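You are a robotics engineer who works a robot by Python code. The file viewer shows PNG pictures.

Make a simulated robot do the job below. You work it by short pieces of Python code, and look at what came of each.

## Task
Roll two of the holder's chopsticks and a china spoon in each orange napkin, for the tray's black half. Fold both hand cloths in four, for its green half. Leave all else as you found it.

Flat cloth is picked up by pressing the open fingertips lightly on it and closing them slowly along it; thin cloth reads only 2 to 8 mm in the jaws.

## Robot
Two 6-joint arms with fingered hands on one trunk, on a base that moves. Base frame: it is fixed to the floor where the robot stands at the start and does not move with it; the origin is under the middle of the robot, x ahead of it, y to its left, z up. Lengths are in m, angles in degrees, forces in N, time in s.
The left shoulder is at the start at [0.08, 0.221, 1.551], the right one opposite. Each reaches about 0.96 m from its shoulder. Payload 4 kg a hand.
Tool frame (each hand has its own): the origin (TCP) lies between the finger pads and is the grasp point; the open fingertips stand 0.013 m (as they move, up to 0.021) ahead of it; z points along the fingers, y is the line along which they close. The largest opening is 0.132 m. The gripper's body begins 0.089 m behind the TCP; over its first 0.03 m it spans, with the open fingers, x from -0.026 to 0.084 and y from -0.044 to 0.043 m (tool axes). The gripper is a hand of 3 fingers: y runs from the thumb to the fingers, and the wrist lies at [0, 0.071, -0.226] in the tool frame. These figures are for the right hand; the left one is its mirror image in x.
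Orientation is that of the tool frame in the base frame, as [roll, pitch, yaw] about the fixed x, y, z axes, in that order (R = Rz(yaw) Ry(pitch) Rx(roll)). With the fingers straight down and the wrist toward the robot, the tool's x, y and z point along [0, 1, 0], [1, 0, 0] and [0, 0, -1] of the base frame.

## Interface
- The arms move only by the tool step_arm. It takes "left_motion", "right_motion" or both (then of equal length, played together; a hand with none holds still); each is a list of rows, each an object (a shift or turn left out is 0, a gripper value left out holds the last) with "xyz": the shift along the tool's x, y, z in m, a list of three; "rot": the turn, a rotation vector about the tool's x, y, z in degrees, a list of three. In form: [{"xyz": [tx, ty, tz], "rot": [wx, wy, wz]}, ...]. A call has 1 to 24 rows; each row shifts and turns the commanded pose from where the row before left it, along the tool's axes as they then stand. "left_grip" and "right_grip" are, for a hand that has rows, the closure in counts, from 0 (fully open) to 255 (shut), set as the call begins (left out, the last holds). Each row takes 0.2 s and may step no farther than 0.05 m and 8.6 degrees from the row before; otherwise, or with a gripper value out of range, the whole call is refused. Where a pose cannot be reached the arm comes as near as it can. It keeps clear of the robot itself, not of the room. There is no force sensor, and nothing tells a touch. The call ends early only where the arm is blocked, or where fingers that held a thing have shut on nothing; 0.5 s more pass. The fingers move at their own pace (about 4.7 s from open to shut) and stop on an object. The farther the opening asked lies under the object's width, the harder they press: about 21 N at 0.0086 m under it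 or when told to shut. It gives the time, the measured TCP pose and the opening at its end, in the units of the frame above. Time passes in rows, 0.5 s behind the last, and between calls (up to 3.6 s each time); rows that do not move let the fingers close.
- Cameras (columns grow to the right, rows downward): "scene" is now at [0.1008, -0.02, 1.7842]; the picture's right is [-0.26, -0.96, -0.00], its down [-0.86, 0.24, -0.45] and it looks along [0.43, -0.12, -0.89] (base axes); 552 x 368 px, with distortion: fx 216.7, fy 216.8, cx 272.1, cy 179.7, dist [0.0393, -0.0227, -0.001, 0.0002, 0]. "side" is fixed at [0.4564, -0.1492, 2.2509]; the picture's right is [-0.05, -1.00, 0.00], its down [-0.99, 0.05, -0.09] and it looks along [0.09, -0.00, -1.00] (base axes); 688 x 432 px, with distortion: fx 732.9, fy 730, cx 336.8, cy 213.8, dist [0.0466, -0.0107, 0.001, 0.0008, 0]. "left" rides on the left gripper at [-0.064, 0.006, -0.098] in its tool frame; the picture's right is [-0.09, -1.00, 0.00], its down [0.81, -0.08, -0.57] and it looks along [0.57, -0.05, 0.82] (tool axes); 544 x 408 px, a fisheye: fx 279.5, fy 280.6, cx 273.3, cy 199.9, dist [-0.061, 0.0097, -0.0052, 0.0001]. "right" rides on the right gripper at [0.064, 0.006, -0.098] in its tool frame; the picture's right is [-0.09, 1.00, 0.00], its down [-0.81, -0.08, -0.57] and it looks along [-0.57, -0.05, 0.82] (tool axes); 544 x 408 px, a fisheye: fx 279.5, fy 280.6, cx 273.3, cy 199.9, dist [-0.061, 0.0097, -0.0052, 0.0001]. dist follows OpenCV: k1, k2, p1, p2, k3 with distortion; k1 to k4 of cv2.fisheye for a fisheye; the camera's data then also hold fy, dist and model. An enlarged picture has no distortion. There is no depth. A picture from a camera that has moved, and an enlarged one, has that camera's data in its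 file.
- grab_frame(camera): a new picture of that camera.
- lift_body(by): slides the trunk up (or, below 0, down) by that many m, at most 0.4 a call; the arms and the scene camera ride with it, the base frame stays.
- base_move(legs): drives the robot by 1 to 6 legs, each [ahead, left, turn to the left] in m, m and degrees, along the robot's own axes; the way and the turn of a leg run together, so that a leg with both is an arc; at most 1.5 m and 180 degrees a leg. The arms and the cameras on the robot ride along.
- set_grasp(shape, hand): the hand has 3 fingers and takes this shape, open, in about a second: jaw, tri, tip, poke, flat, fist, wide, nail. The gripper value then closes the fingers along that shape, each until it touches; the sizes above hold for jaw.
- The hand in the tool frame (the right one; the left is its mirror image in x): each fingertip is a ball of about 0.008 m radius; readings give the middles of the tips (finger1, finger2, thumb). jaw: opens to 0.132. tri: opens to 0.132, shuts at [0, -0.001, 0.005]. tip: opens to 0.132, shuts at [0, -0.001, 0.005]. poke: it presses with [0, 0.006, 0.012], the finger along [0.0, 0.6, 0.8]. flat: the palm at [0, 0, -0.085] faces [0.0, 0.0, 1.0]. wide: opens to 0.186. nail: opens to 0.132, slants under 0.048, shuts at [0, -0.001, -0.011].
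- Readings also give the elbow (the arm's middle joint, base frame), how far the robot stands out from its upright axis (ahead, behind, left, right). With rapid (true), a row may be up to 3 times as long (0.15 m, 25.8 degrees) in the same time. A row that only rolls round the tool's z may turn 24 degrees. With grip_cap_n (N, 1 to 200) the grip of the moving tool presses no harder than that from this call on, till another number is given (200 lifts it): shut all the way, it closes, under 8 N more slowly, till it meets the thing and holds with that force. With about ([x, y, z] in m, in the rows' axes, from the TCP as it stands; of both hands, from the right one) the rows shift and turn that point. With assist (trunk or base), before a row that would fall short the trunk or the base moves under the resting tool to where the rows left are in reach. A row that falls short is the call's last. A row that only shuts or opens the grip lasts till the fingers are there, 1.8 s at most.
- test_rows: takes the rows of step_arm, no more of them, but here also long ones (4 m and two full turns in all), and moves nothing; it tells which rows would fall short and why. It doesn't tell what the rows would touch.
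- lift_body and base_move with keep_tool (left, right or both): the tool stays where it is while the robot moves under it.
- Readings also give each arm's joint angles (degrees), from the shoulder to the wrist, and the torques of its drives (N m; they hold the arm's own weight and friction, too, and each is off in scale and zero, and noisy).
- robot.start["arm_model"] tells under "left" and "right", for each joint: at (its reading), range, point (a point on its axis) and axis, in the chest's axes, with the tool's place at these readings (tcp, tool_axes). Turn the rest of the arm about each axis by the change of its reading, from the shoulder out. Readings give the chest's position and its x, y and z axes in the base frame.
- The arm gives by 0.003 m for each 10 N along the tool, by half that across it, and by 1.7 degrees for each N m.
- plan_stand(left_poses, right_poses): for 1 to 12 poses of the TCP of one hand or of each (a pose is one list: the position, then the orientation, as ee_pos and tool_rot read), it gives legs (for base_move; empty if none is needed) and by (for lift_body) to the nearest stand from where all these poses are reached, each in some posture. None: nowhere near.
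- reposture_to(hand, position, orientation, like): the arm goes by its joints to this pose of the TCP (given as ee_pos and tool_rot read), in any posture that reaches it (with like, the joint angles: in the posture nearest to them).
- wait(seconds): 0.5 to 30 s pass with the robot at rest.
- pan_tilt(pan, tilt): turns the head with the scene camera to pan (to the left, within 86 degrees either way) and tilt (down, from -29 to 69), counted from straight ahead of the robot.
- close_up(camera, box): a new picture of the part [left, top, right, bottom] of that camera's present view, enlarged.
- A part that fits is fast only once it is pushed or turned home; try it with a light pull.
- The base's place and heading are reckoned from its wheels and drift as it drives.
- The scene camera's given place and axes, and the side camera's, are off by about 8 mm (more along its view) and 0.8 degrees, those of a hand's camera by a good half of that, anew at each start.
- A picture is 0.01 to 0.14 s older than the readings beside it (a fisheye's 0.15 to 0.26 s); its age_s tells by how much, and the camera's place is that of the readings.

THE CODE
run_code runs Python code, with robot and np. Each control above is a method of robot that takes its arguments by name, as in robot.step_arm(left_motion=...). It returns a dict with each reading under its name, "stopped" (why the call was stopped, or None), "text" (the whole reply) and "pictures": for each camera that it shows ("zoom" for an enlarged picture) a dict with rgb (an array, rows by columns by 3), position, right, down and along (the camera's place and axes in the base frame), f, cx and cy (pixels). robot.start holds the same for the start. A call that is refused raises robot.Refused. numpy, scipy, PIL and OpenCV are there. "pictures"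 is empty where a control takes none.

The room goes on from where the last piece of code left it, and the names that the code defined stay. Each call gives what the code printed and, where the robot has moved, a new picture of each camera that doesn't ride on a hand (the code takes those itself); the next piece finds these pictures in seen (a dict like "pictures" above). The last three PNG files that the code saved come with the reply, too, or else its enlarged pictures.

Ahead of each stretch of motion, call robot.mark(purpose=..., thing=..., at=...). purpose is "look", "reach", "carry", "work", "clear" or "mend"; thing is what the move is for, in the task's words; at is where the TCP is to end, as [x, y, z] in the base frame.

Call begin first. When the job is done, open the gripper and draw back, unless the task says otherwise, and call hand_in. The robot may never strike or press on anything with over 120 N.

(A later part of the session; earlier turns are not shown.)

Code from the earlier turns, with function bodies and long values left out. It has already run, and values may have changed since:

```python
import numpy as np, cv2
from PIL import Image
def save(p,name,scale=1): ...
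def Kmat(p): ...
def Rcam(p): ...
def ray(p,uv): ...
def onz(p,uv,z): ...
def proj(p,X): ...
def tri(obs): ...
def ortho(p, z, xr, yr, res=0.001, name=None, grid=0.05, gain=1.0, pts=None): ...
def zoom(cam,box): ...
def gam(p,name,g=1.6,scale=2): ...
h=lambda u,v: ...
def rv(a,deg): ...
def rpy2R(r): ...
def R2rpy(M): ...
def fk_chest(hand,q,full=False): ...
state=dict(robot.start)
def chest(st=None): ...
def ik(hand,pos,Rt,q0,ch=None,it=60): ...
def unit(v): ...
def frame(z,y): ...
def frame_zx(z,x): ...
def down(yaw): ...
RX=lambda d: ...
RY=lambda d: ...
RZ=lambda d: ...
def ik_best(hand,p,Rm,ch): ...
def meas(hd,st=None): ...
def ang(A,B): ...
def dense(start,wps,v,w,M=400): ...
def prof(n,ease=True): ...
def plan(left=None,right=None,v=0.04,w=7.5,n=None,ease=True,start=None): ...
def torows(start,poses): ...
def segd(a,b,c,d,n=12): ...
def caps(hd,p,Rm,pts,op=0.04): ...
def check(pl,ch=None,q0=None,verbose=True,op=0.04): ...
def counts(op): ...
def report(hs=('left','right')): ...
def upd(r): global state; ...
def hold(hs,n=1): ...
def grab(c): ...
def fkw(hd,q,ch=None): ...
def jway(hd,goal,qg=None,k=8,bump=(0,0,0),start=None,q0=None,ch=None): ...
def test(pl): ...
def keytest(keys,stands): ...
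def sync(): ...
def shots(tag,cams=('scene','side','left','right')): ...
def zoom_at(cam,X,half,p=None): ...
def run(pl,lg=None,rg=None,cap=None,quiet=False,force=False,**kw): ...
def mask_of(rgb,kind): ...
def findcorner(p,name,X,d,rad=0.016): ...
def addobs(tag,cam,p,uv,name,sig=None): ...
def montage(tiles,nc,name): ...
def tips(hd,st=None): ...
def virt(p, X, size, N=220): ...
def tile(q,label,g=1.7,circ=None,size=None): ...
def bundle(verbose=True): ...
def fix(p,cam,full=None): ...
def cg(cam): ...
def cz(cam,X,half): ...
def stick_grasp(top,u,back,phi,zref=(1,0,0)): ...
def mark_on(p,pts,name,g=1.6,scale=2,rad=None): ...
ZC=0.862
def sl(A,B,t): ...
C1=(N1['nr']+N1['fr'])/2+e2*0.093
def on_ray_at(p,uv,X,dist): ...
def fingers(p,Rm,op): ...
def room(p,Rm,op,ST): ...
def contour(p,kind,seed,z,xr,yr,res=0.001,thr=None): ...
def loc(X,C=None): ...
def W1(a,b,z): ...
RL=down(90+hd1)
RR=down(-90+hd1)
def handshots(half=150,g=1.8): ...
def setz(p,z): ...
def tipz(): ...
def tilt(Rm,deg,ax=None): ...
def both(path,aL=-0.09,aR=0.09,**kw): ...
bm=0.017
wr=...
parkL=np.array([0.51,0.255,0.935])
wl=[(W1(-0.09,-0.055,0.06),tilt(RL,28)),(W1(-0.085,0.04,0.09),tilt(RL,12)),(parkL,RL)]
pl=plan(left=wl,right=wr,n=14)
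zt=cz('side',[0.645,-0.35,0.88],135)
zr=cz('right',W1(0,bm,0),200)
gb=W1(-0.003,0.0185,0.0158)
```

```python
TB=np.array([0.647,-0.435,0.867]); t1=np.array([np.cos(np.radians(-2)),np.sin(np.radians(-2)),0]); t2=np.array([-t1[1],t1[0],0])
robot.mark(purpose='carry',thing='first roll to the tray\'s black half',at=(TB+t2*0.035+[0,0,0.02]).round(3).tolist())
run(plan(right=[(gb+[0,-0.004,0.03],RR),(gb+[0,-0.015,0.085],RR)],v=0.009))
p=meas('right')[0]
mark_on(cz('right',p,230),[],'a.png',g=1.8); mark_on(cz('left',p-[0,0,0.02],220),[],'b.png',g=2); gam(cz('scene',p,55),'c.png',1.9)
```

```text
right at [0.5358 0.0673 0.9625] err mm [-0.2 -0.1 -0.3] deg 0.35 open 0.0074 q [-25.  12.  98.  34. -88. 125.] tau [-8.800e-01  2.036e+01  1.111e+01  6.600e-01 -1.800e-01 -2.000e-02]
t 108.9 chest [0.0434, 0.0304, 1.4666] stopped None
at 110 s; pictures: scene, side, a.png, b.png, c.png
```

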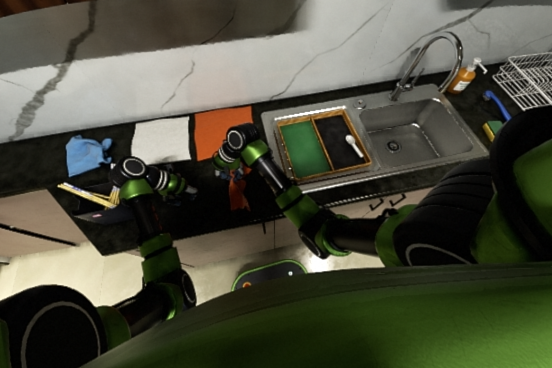

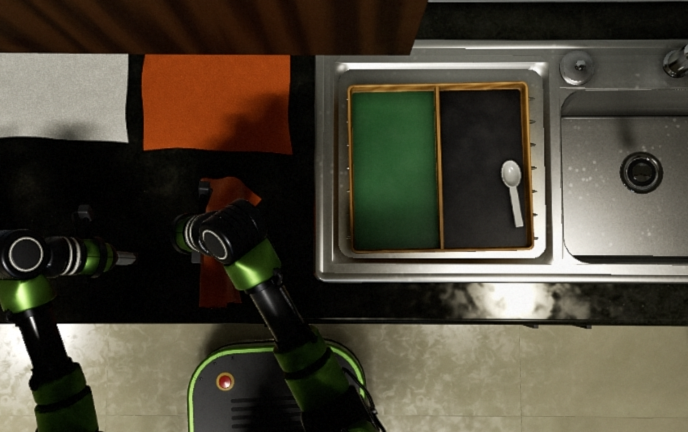

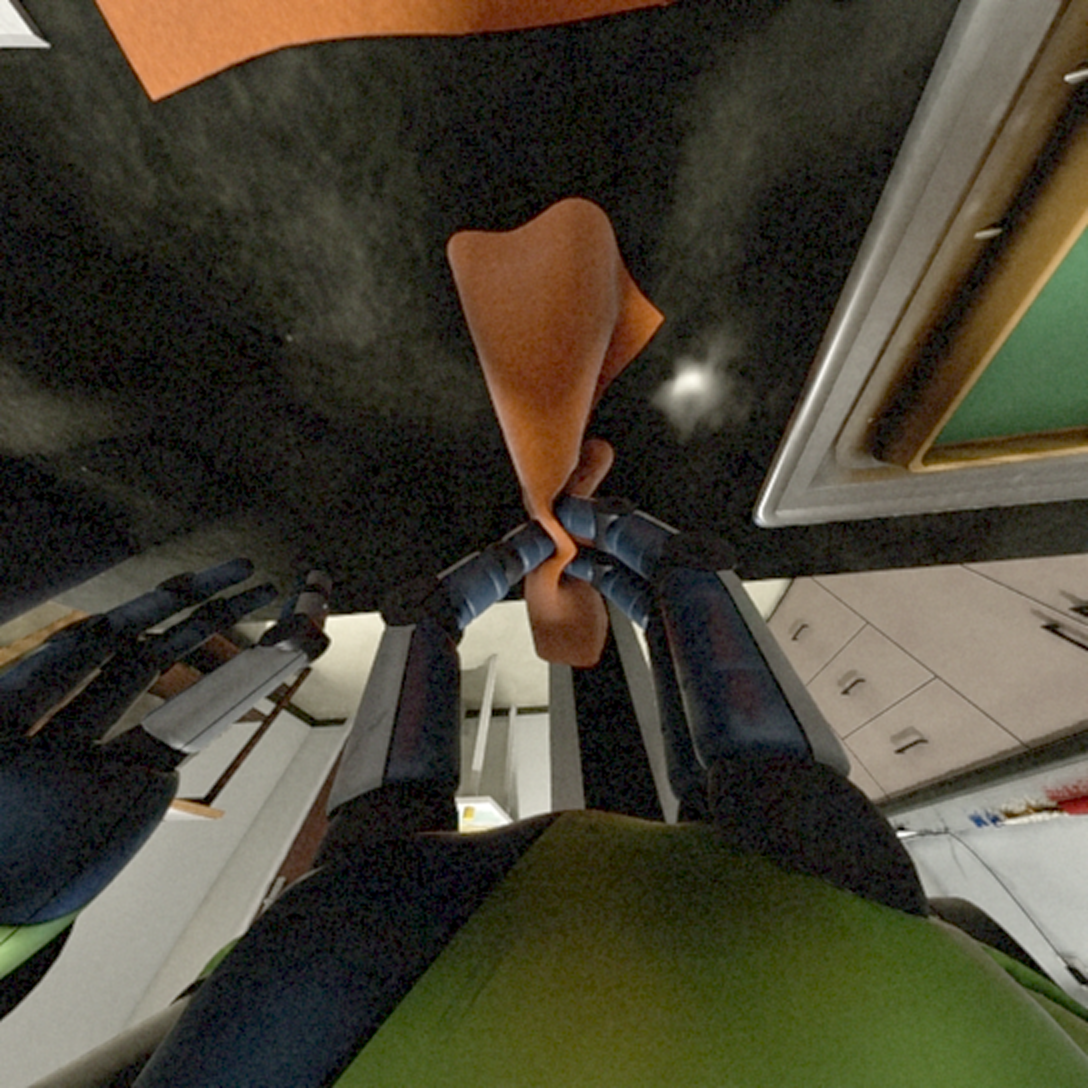

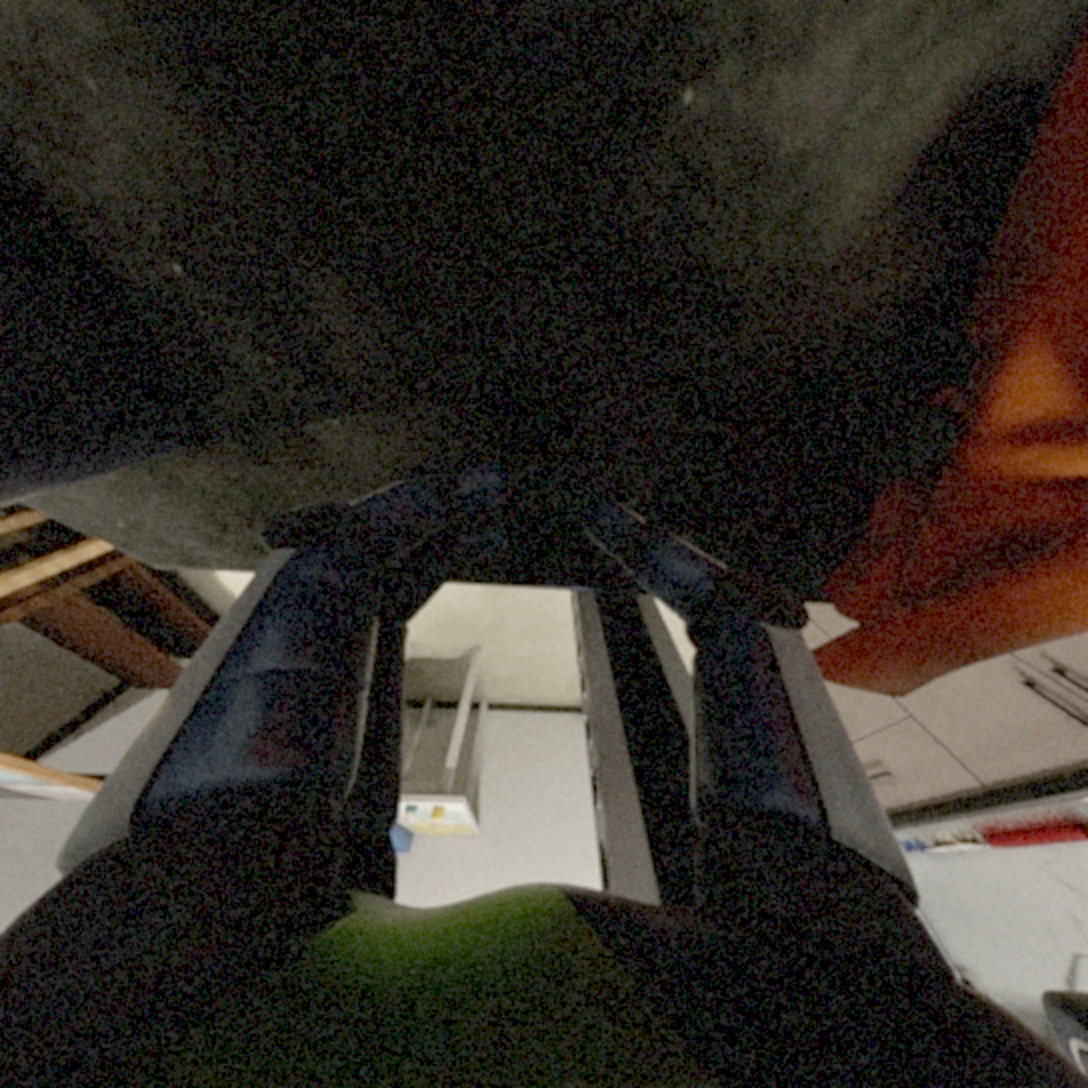

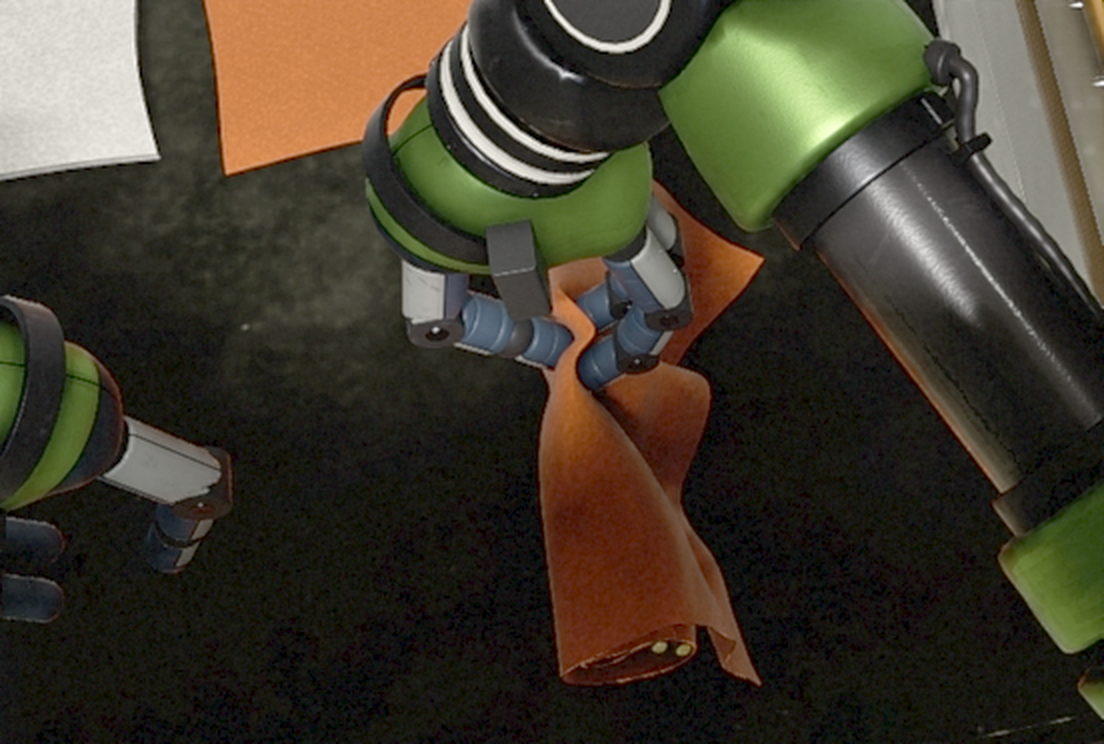

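```python
fl=grab('left'); zl=fix(zoom('left',[440,60,544,300]),'left',fl); gam(zl,'a.png',2.2)
zs=cz('scene',p+[-0.06,0,-0.02],46); gam(zs,'b.png',2.2); zd=cz('side',p,110); mark_on(zd,[p],'c.png',g=2)
zr=cz('right',p,230)
```

```text
at 110 s; pictures: a.png, b.png, c.png
```

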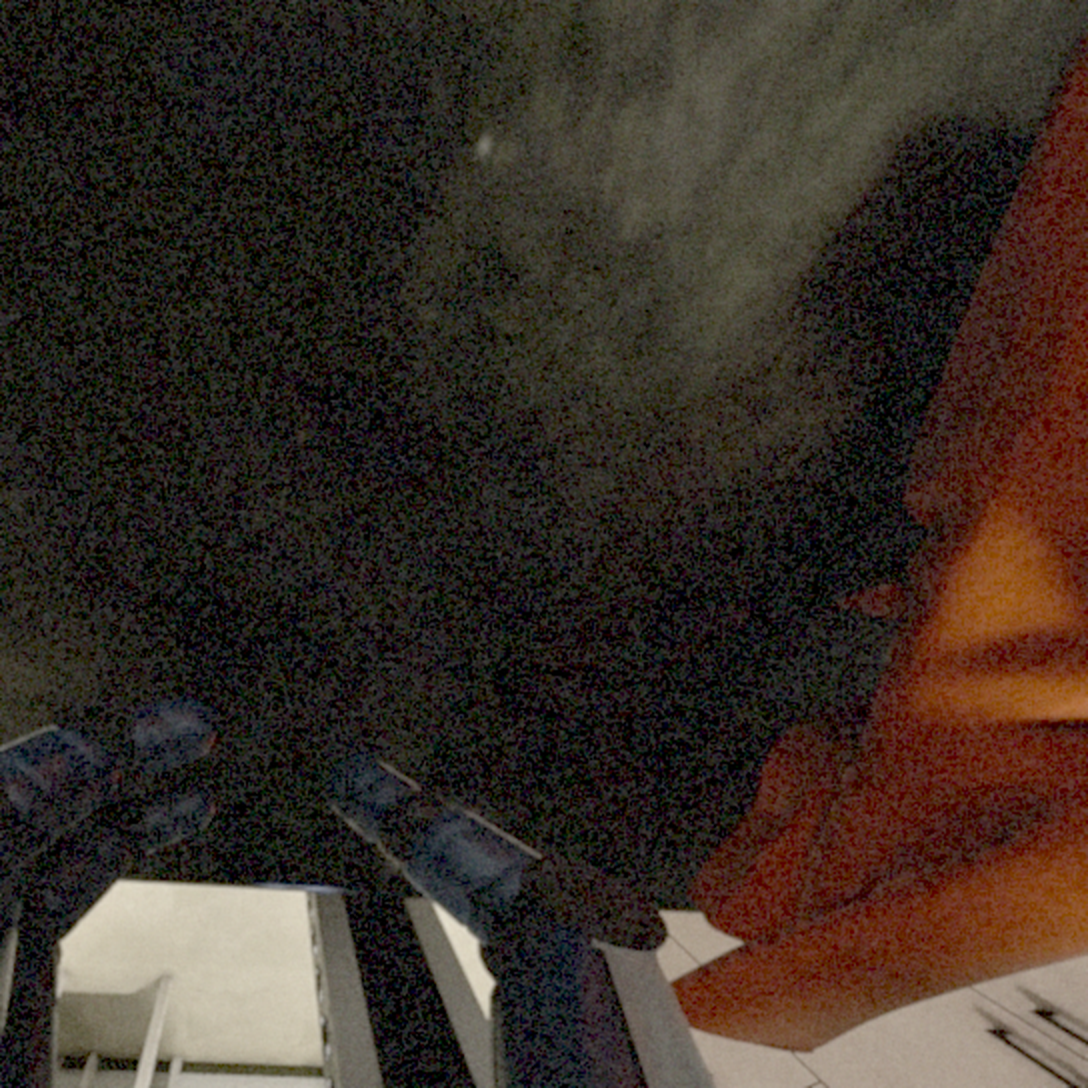

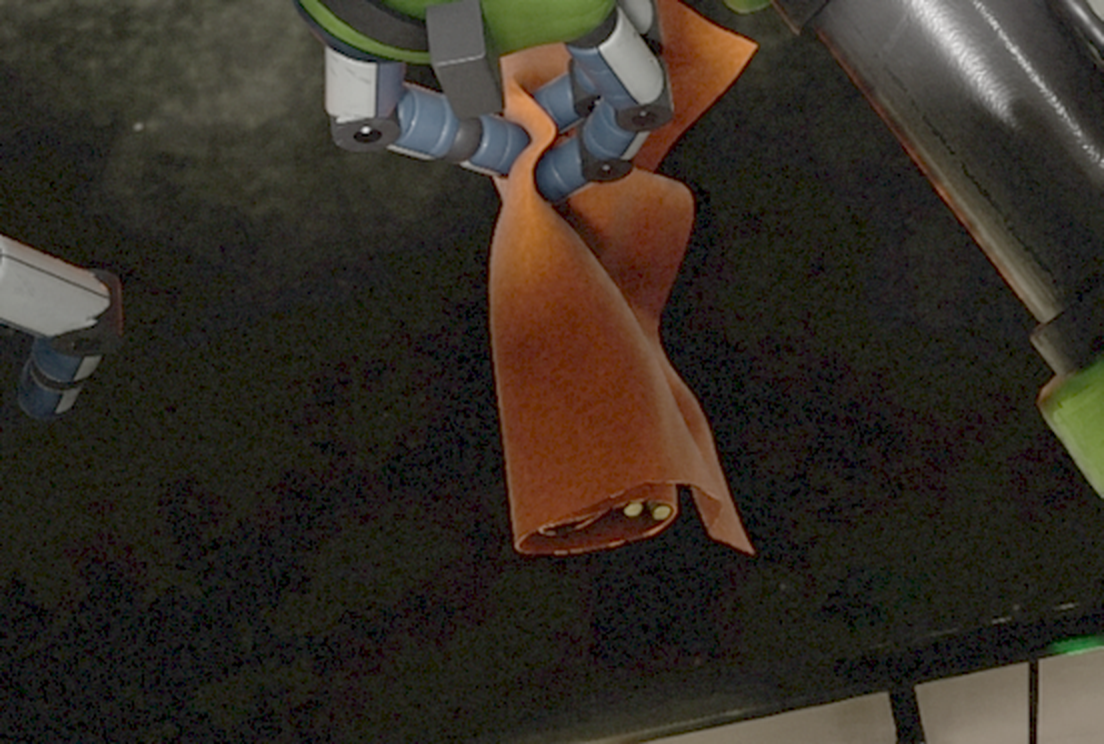

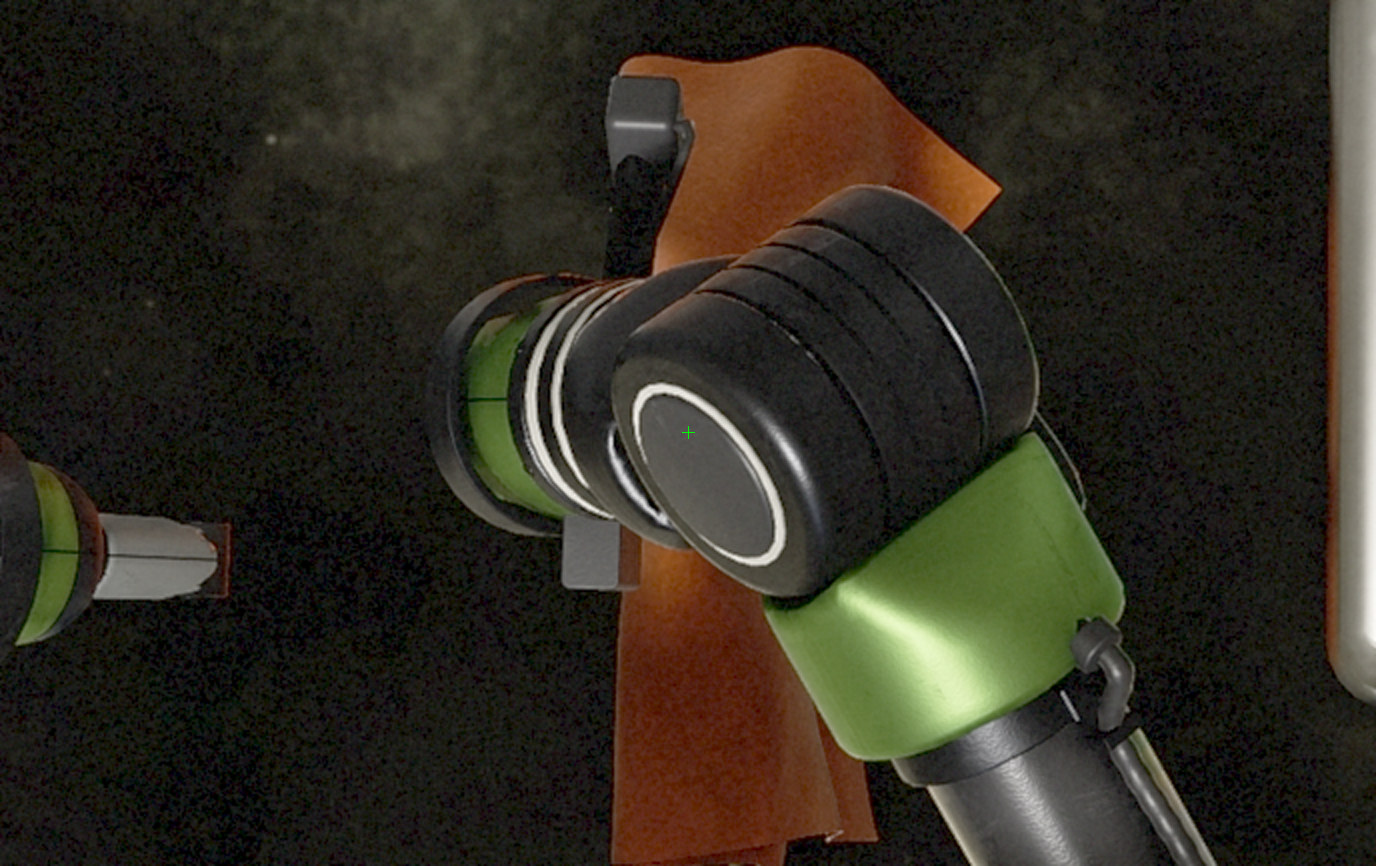

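```python
for k,o in {'far left':[(zr,h(452,240)),(zd,h(622,66))],'far top':[(zr,h(578,199)),(zd,h(805,48))],'tail far':[(zr,h(663,318)),(zd,h(1000,190)),(zs,h(757,45))],
 'near left':[(zs,h(518,548)),(zd,h(612,862))],'tail near':[(zs,h(754,555)),(zd,h(876,840))]}.items():
    X,e=tri(o); print(k,X.round(4),loc(X).round(3),round(X[2]-ZC,3),e)
print(loc(p),p[2]-ZC)
```

```text
far left [0.6477 0.0902 0.9089] [0.108 0.034] 0.047 [0.0009, 0.0009]
far top [0.6512 0.0381 0.9038] [ 0.115 -0.017] 0.042 [0.0003, 0.0003]
tail far [ 0.6117 -0.0141  0.8599] [ 0.08  -0.072] -0.002 [0.0016, 0.0014, 0.0004]
near left [0.4163 0.0973 0.9373] [-0.123  0.025] 0.075 [0.0005, 0.0005]
tail near [0.4166 0.0302 0.8766] [-0.118 -0.042] 0.015 [0.0003, 0.0003]
[-0.00211262  0.00343018] 0.10050000000000003
at 110 s; pictures: none, as the robot has not moved
```

```python
def WT(a,b,z): return TB+t1*a+t2*b+[0,0,z]
RT=down(-92); RTp=rv(t2,-5)@RT
sync()
pl=plan(right=[([0.545,0.03,0.995],sl(RR,RTp,0.3)),([0.60,-0.12,1.02],sl(RR,RTp,0.8)),(WT(-0.005,0.19,0.15),RTp),(WT(-0.005,0.125,0.135),RTp)],v=0.024); check(pl,op=0.01)
run(pl)
p=meas('right')[0]
zr=cz('right',p,230); mark_on(zr,[],'a.png',g=1.5); zs=cz('scene',p+[0,0,-0.06],55); gam(zs,'b.png',1.6); zd=cz('side',p-[0,0,0.05],130); mark_on(zd,[p],'c.png',g=1.6)
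```

```text
right 20 rows; ik err 0.0000 0.0 qmin [ -24.   12.   82.   34. -113.   85.] qmax [ 21.  27. 105.  44. -89. 124.] end [  21.   27.   82.   43. -113.   85.] dq 3.0
   near: {}
right at [ 0.6472 -0.3093  1.0005] err mm [ 0.8  0.6 -1.5] deg 0.22 open 0.0062 q [  20.   26.   83.   43. -113.   86.] tau [-2.12 25.98 10.01  0.64 -0.21  0.05]
t 114.9 chest [0.0439, 0.029, 1.4666] stopped None
at 116 s; pictures: scene, side, a.png, b.png, c.png
```

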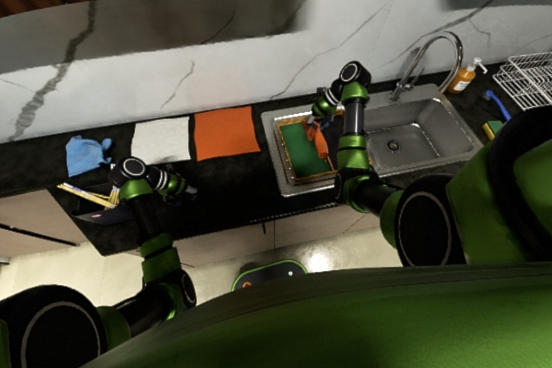

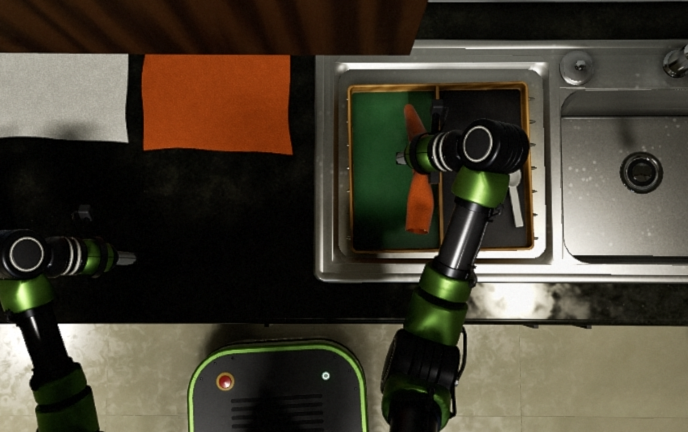

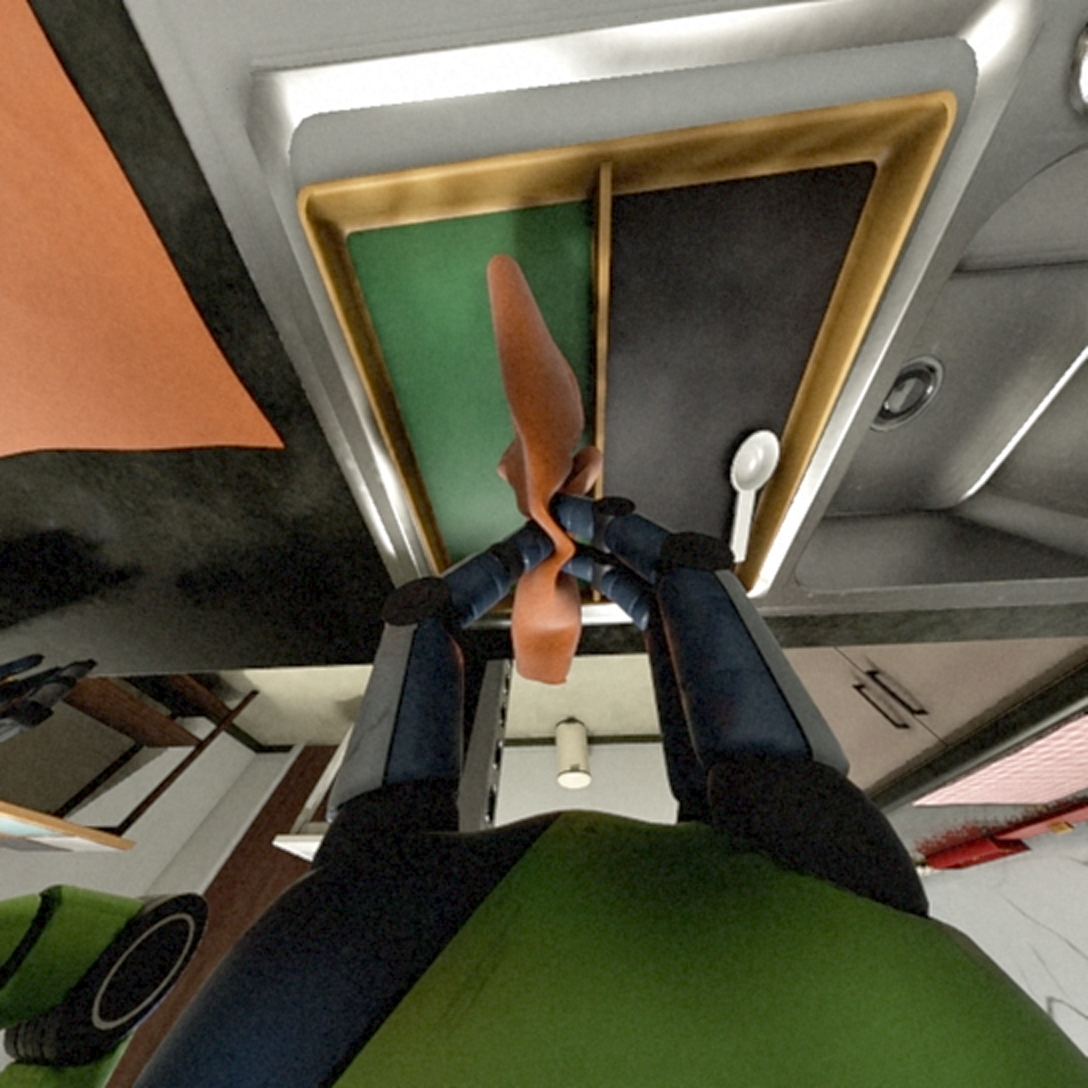

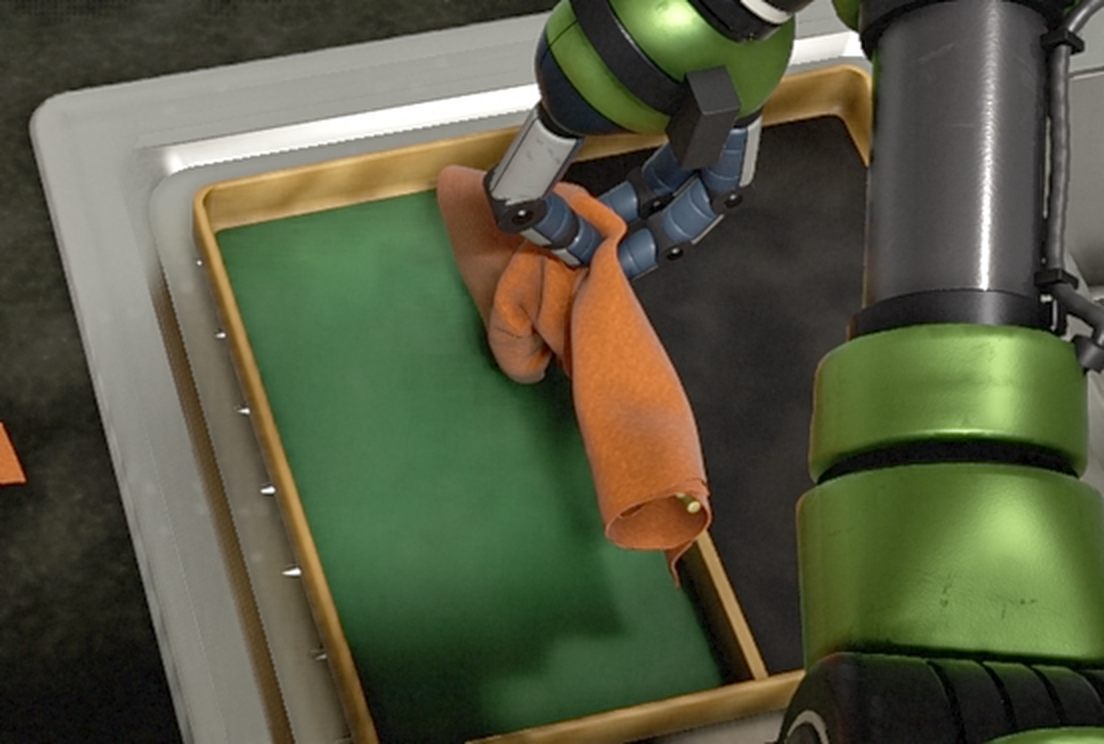

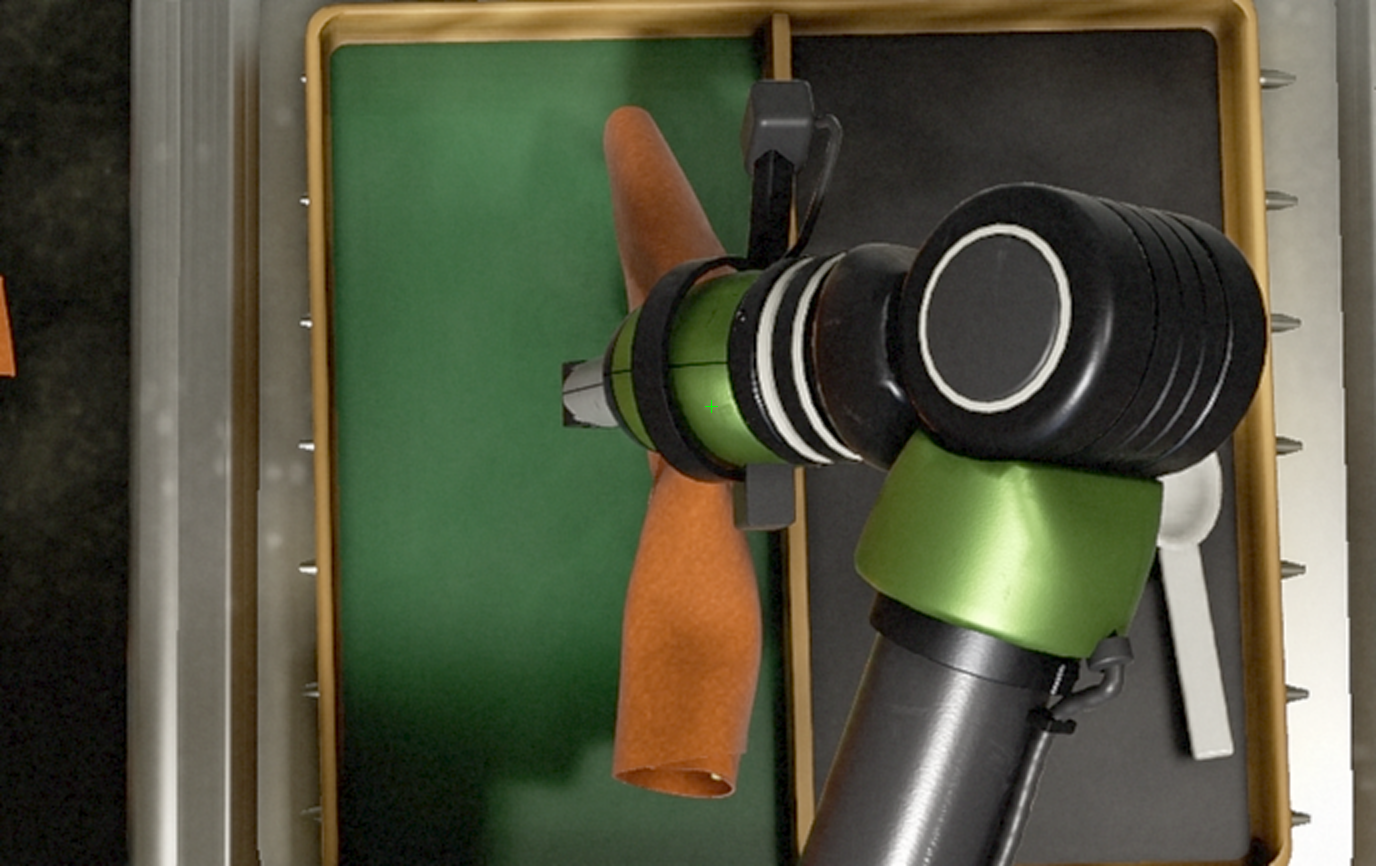

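```python
zs2_=cz('scene',p+[0.03,0,-0.06],46); q=virt(zs2_,p+[0.03,0.0,-0.05],0.2,900); Image.fromarray(tile(q,'scene',g=1.5)).save('a.png')
zr2=cz('right',p+[0.04,0,-0.05],110); mark_on(zr2,[],'b.png',g=1.6)
for k,o in {'far end':[(zr,h(503,256)),(zd,h(627,107)),(zs,h(448,170))],'near tips':[(zd,h(716,776)),(zs,h(692,507))],'near left':[(zd,h(614,777)),(zs,h(607,533))],'bunch':[(zr,h(499,468)),(zs,h(492,325))]}.items():
    X,e=tri(o); print(k,X.round(4),'t',round((X-TB)@t1,3),round((X-TB)@t2,3),'below tcp',round(p[2]-X[2],3),e)
```

```text
far end [ 0.7671 -0.2982  0.9198] t 0.115 0.141 below tcp 0.081 [0.0014, 0.0014, 0.0001]
near tips [ 0.5277 -0.305   0.987 ] t -0.124 0.126 below tcp 0.014 [0.0003, 0.0003]
near left [ 0.5296 -0.2726  0.9796] t -0.123 0.158 below tcp 0.021 [0.0004, 0.0004]
bunch [ 0.6676 -0.2797  0.9361] t 0.015 0.156 below tcp 0.064 [0.0021, 0.0021]
at 116 s; pictures: a.png, b.png
```

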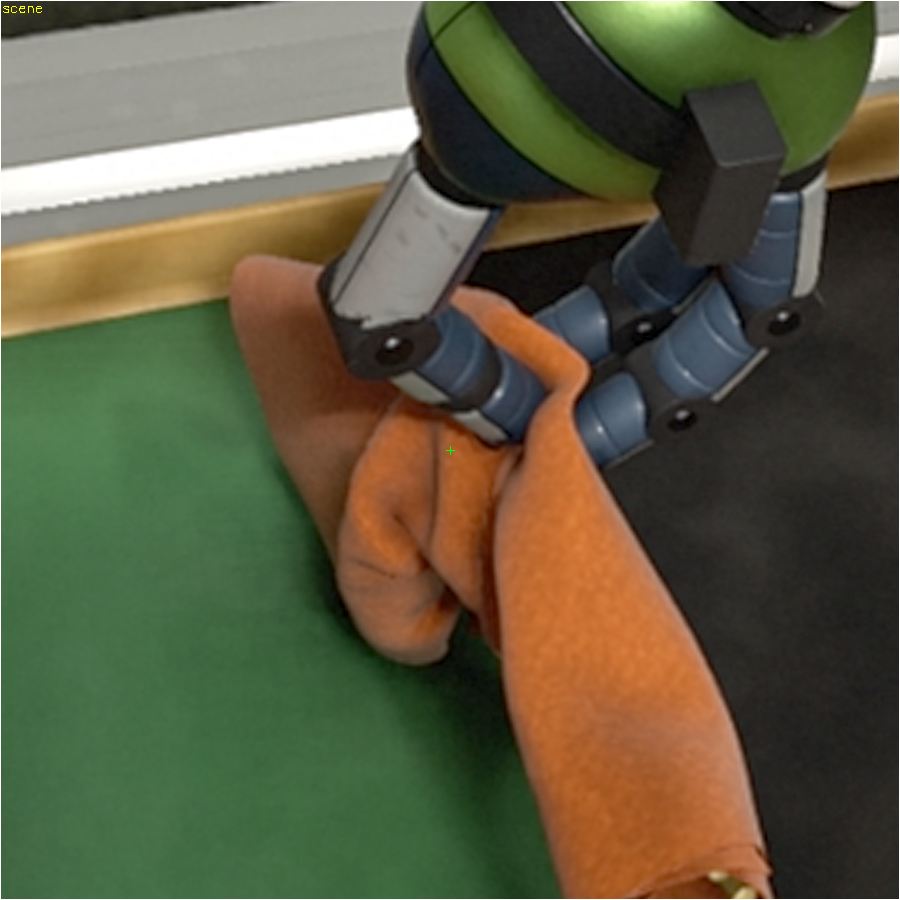

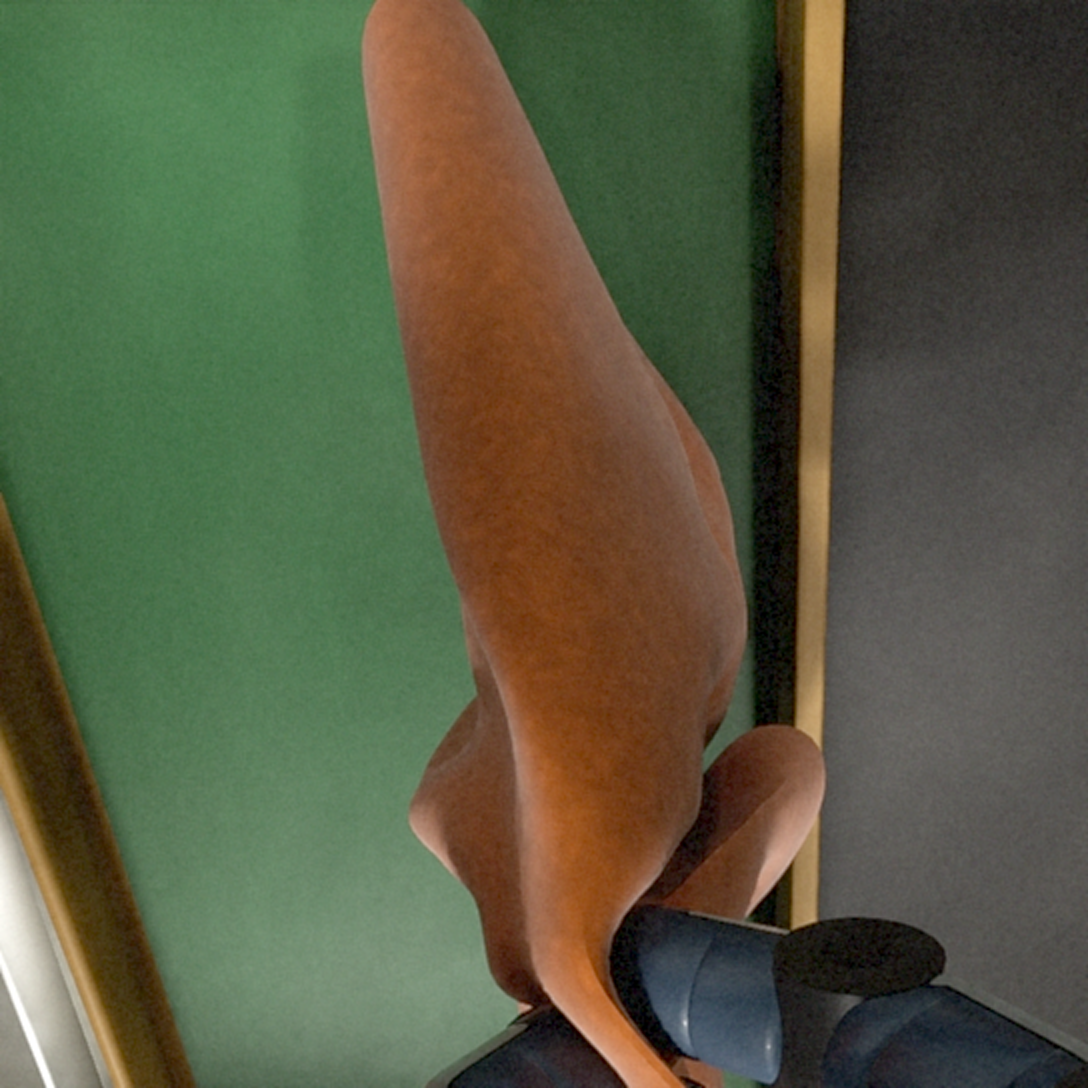

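```python
sync()
RTq=rv(t2,-12)@RT
pl=plan(right=[(WT(-0.005,0.075,0.125),RTq),(WT(-0.005,0.045,0.105),RTq),(WT(-0.005,0.022,0.072),rv(t2,-9)@RT),(WT(-0.005,0.010,0.05),rv(t2,-5)@RT)],v=0.011); check(pl,op=0.01)
run(pl)
p=meas('right')[0]
zr=cz('right',p,230); mark_on(zr,[],'a.png',g=1.5); zs=cz('scene',p+[0,0,-0.03],55); gam(zs,'b.png',1.6); zd=cz('side',TB,130); mark_on(zd,[p],'c.png',g=1.6)
```

```text
right 16 rows; ik err 0.0000 0.0 qmin [  21.   26.   55.   38. -112.   64.] qmax [  31.   35.   82.   44. -105.   85.] end [  31.   35.   55.   38. -105.   64.] dq 4.0
   near: {}
right at [ 0.6437 -0.4248  0.9166] err mm [ 1.3  0.  -0.4] deg 0.36 open 0.0062 q [  31.   34.   57.   38. -105.   64.] tau [-1.79 28.81 10.21  0.75 -0.5   0.1 ]
t 119.9 chest [0.0439, 0.0286, 1.4666] stopped None
at 120 s; pictures: scene, side, a.png, b.png, c.png
```

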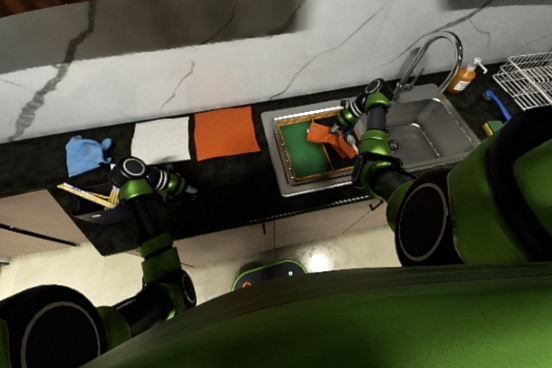

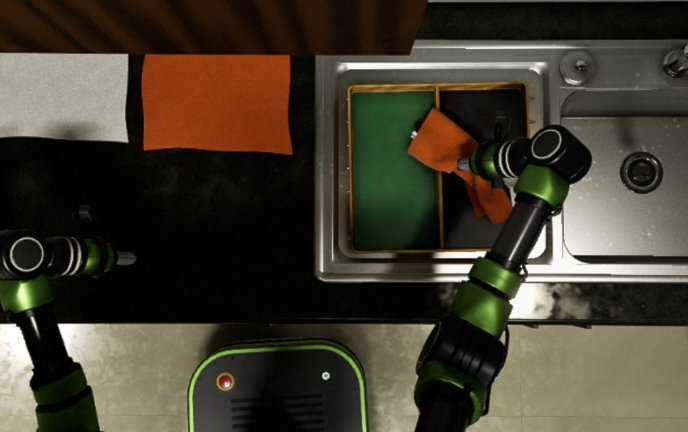

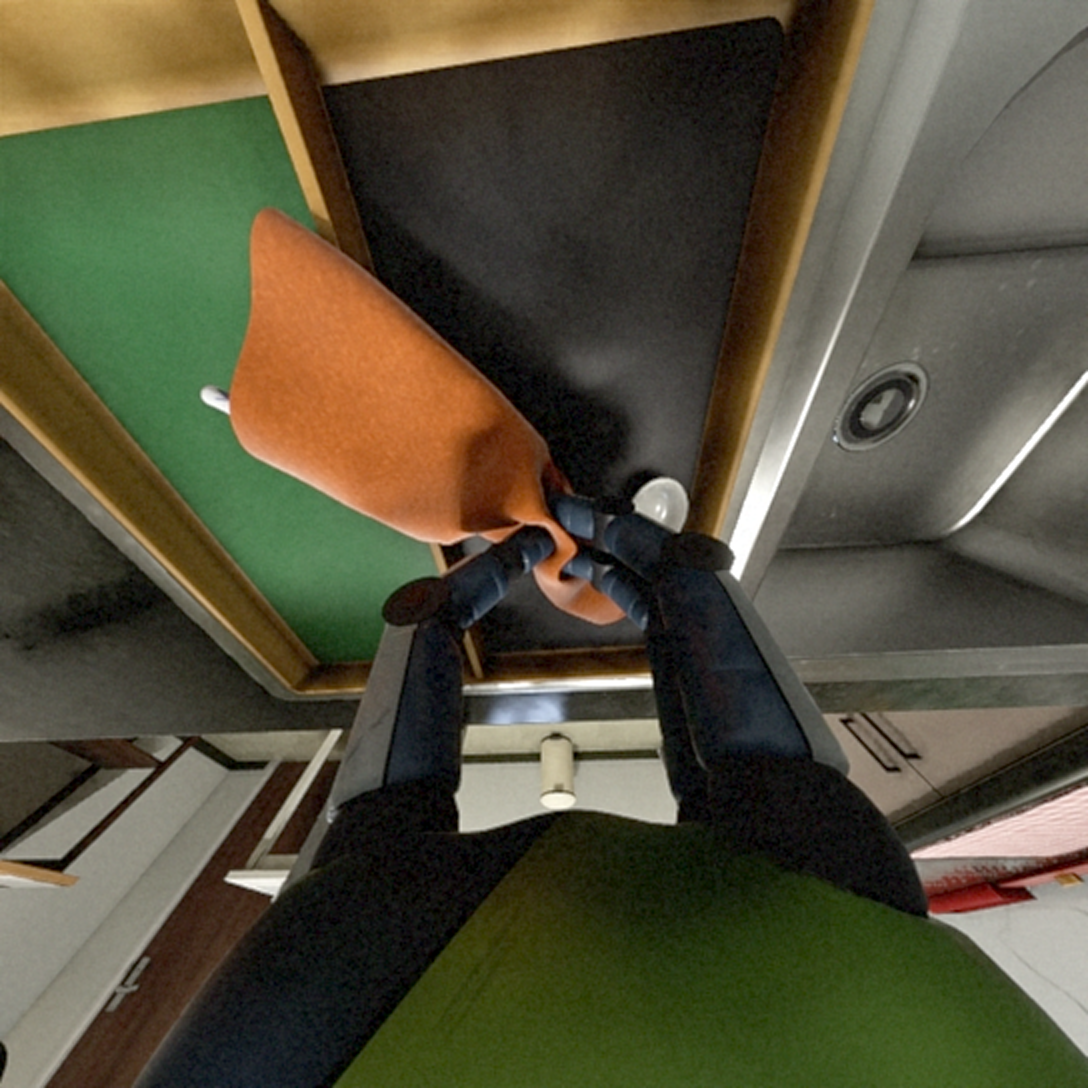

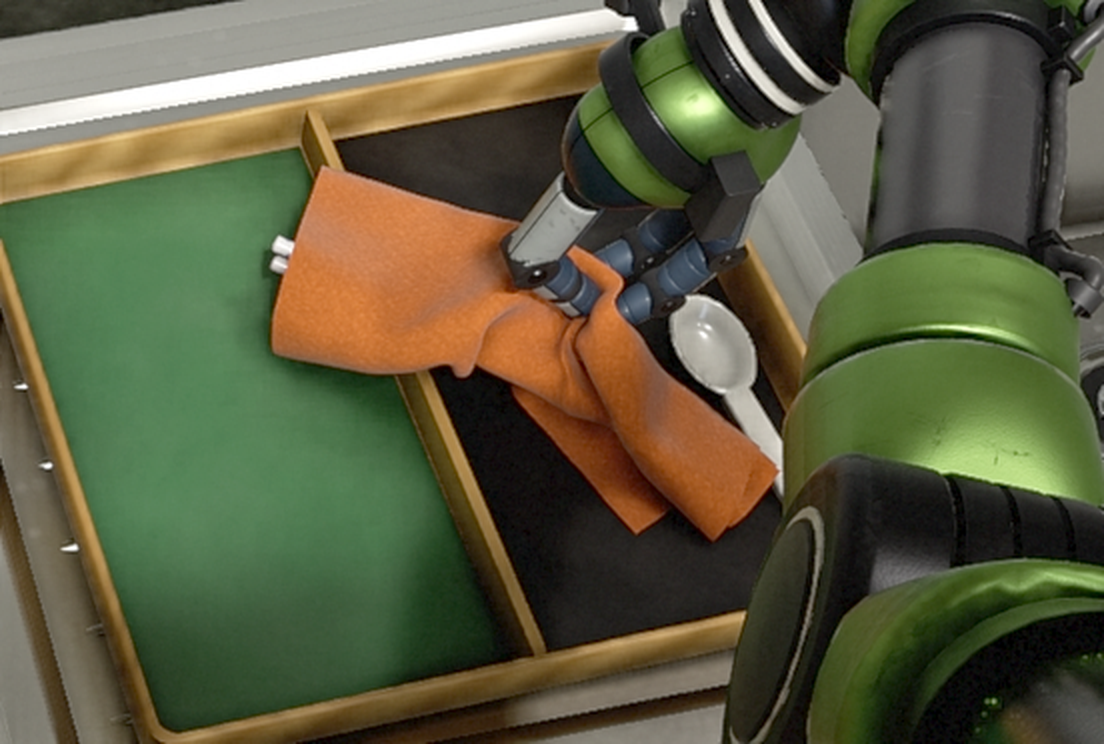

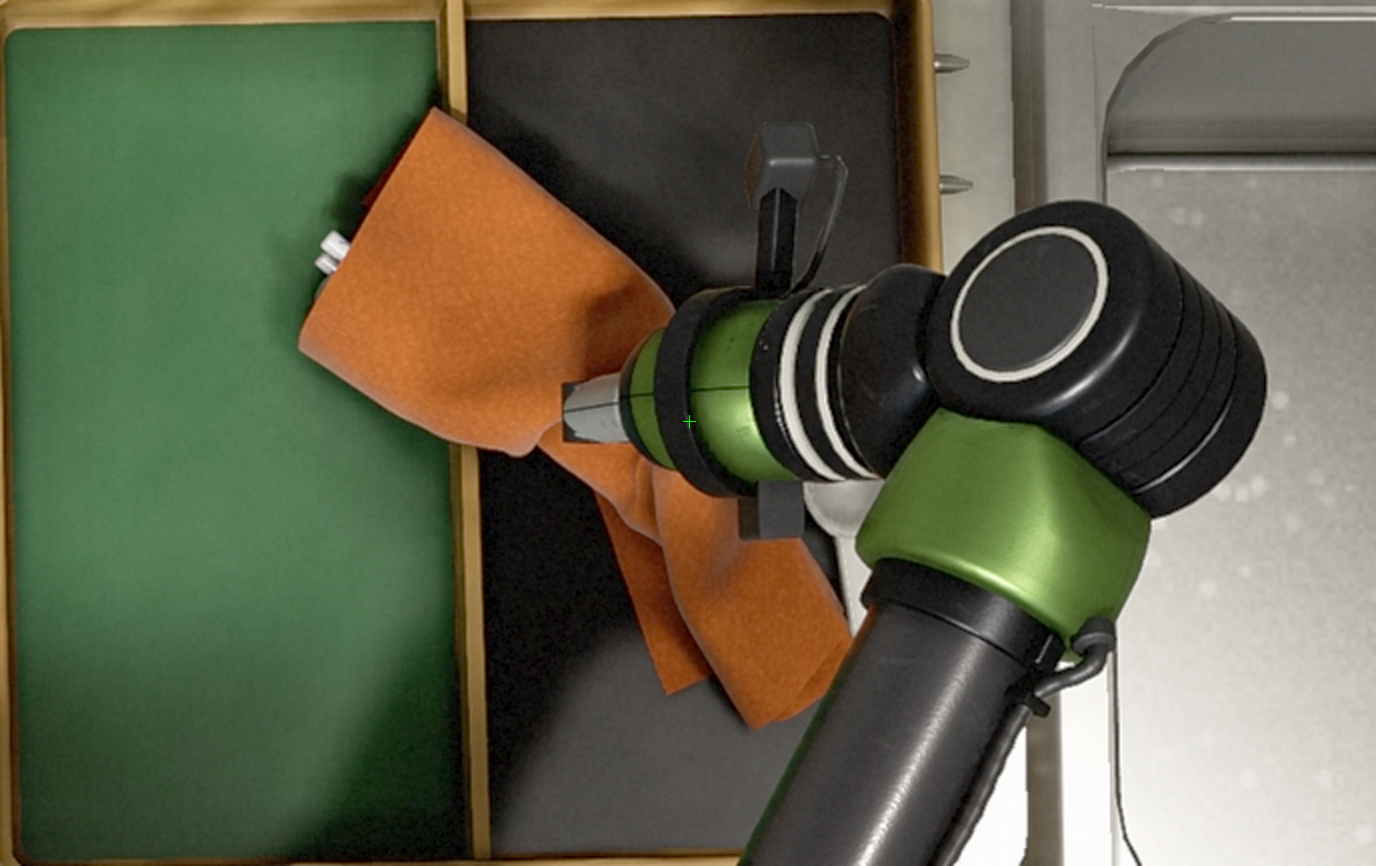

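```python
robot.mark(purpose='mend',thing='first roll, caught on the divider',at=WT(-0.008,0.02,0.035).round(3).tolist())
sync(); Ru=RZ(25)@RT
run(plan(right=[(WT(-0.008,0.018,0.036),Ru)],v=0.008,w=6))
run(hold(['right']),rg=counts(0.04))
Ru2=RZ(42)@RT
pl=plan(right=[(WT(-0.006,0.02,0.07),Ru),(WT(0.035,0.075,0.115),Ru2)],v=0.02); check(pl,op=0.04); run(pl)
p=meas('right')[0]
zr=cz('right',WT(0.04,0.09,0.03),200); mark_on(zr,[],'a.png',g=1.4); zs=cz('scene',WT(0,0.05,0.02),50); gam(zs,'b.png',1.5); zd=cz('side',TB,130); mark_on(zd,[p],'c.png',g=1.6)
```

```text
right at [ 0.6398 -0.4169  0.9029] err mm [ 0.2 -0.2 -0.1] deg 0.25 open 0.0062 q [  28.   43.   39.   26. -112.   42.] tau [-1.43 29.88  9.81  0.32 -1.04  0.06]
t 121.5 chest [0.0443, 0.0286, 1.4666] stopped None
right at [ 0.6395 -0.417   0.9027] err mm [-0.1 -0.3 -0.3] deg 0.32 open 0.0394 q [  28.   43.   39.   26. -112.   42.] tau [-1.420e+00  3.065e+01  9.660e+00  5.000e-01 -9.000e-01  1.000e-02]
t 122.6 chest [0.0442, 0.0285, 1.4666] stopped None
right 8 rows; ik err 0.0357 8.9 qmin [  20.   43.   38.   22. -115.   36.] qmax [  28.   50.   46.   27. -113.   44.] end [  20.   50.   40.   22. -115.   36.] dq 5.0
   near: {}
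Traceback (most recent call last):
  File "code63", line 7, in <module>
    pl=plan(right=[(WT(-0.006,0.02,0.07),Ru),(WT(0.035,0.075,0.115),Ru2)],v=0.02); check(pl,op=0.04); run(pl)
                                                                                                      ~~~^^^^
  File "code17", line 9, in run
    if 'every row is in reach' not in t and not force: raise RuntimeError('not run: '+t[:700])
                                                       ^^^^^^^^^^^^^^^^^^^^^^^^^^^^^^^^^^^^^^^
RuntimeError: not run: right hand would fall short: row 2, 3, 4 (row 2: joint 5 at its end (1 is at the shoulder); short by 0.008 m and 0.0 degrees; the last pose is in reach with the trunk moved by 0.05 m; with assist the robot looks for a place from which the rows are in reach)
right fingertips at the last pose, as now bent (base frame): [[0.711, -0.375, 0.977], [0.693, -0.39, 0.977], [0.666, -0.339, 0.978]]
at 123 s; pictures: scene, side
```

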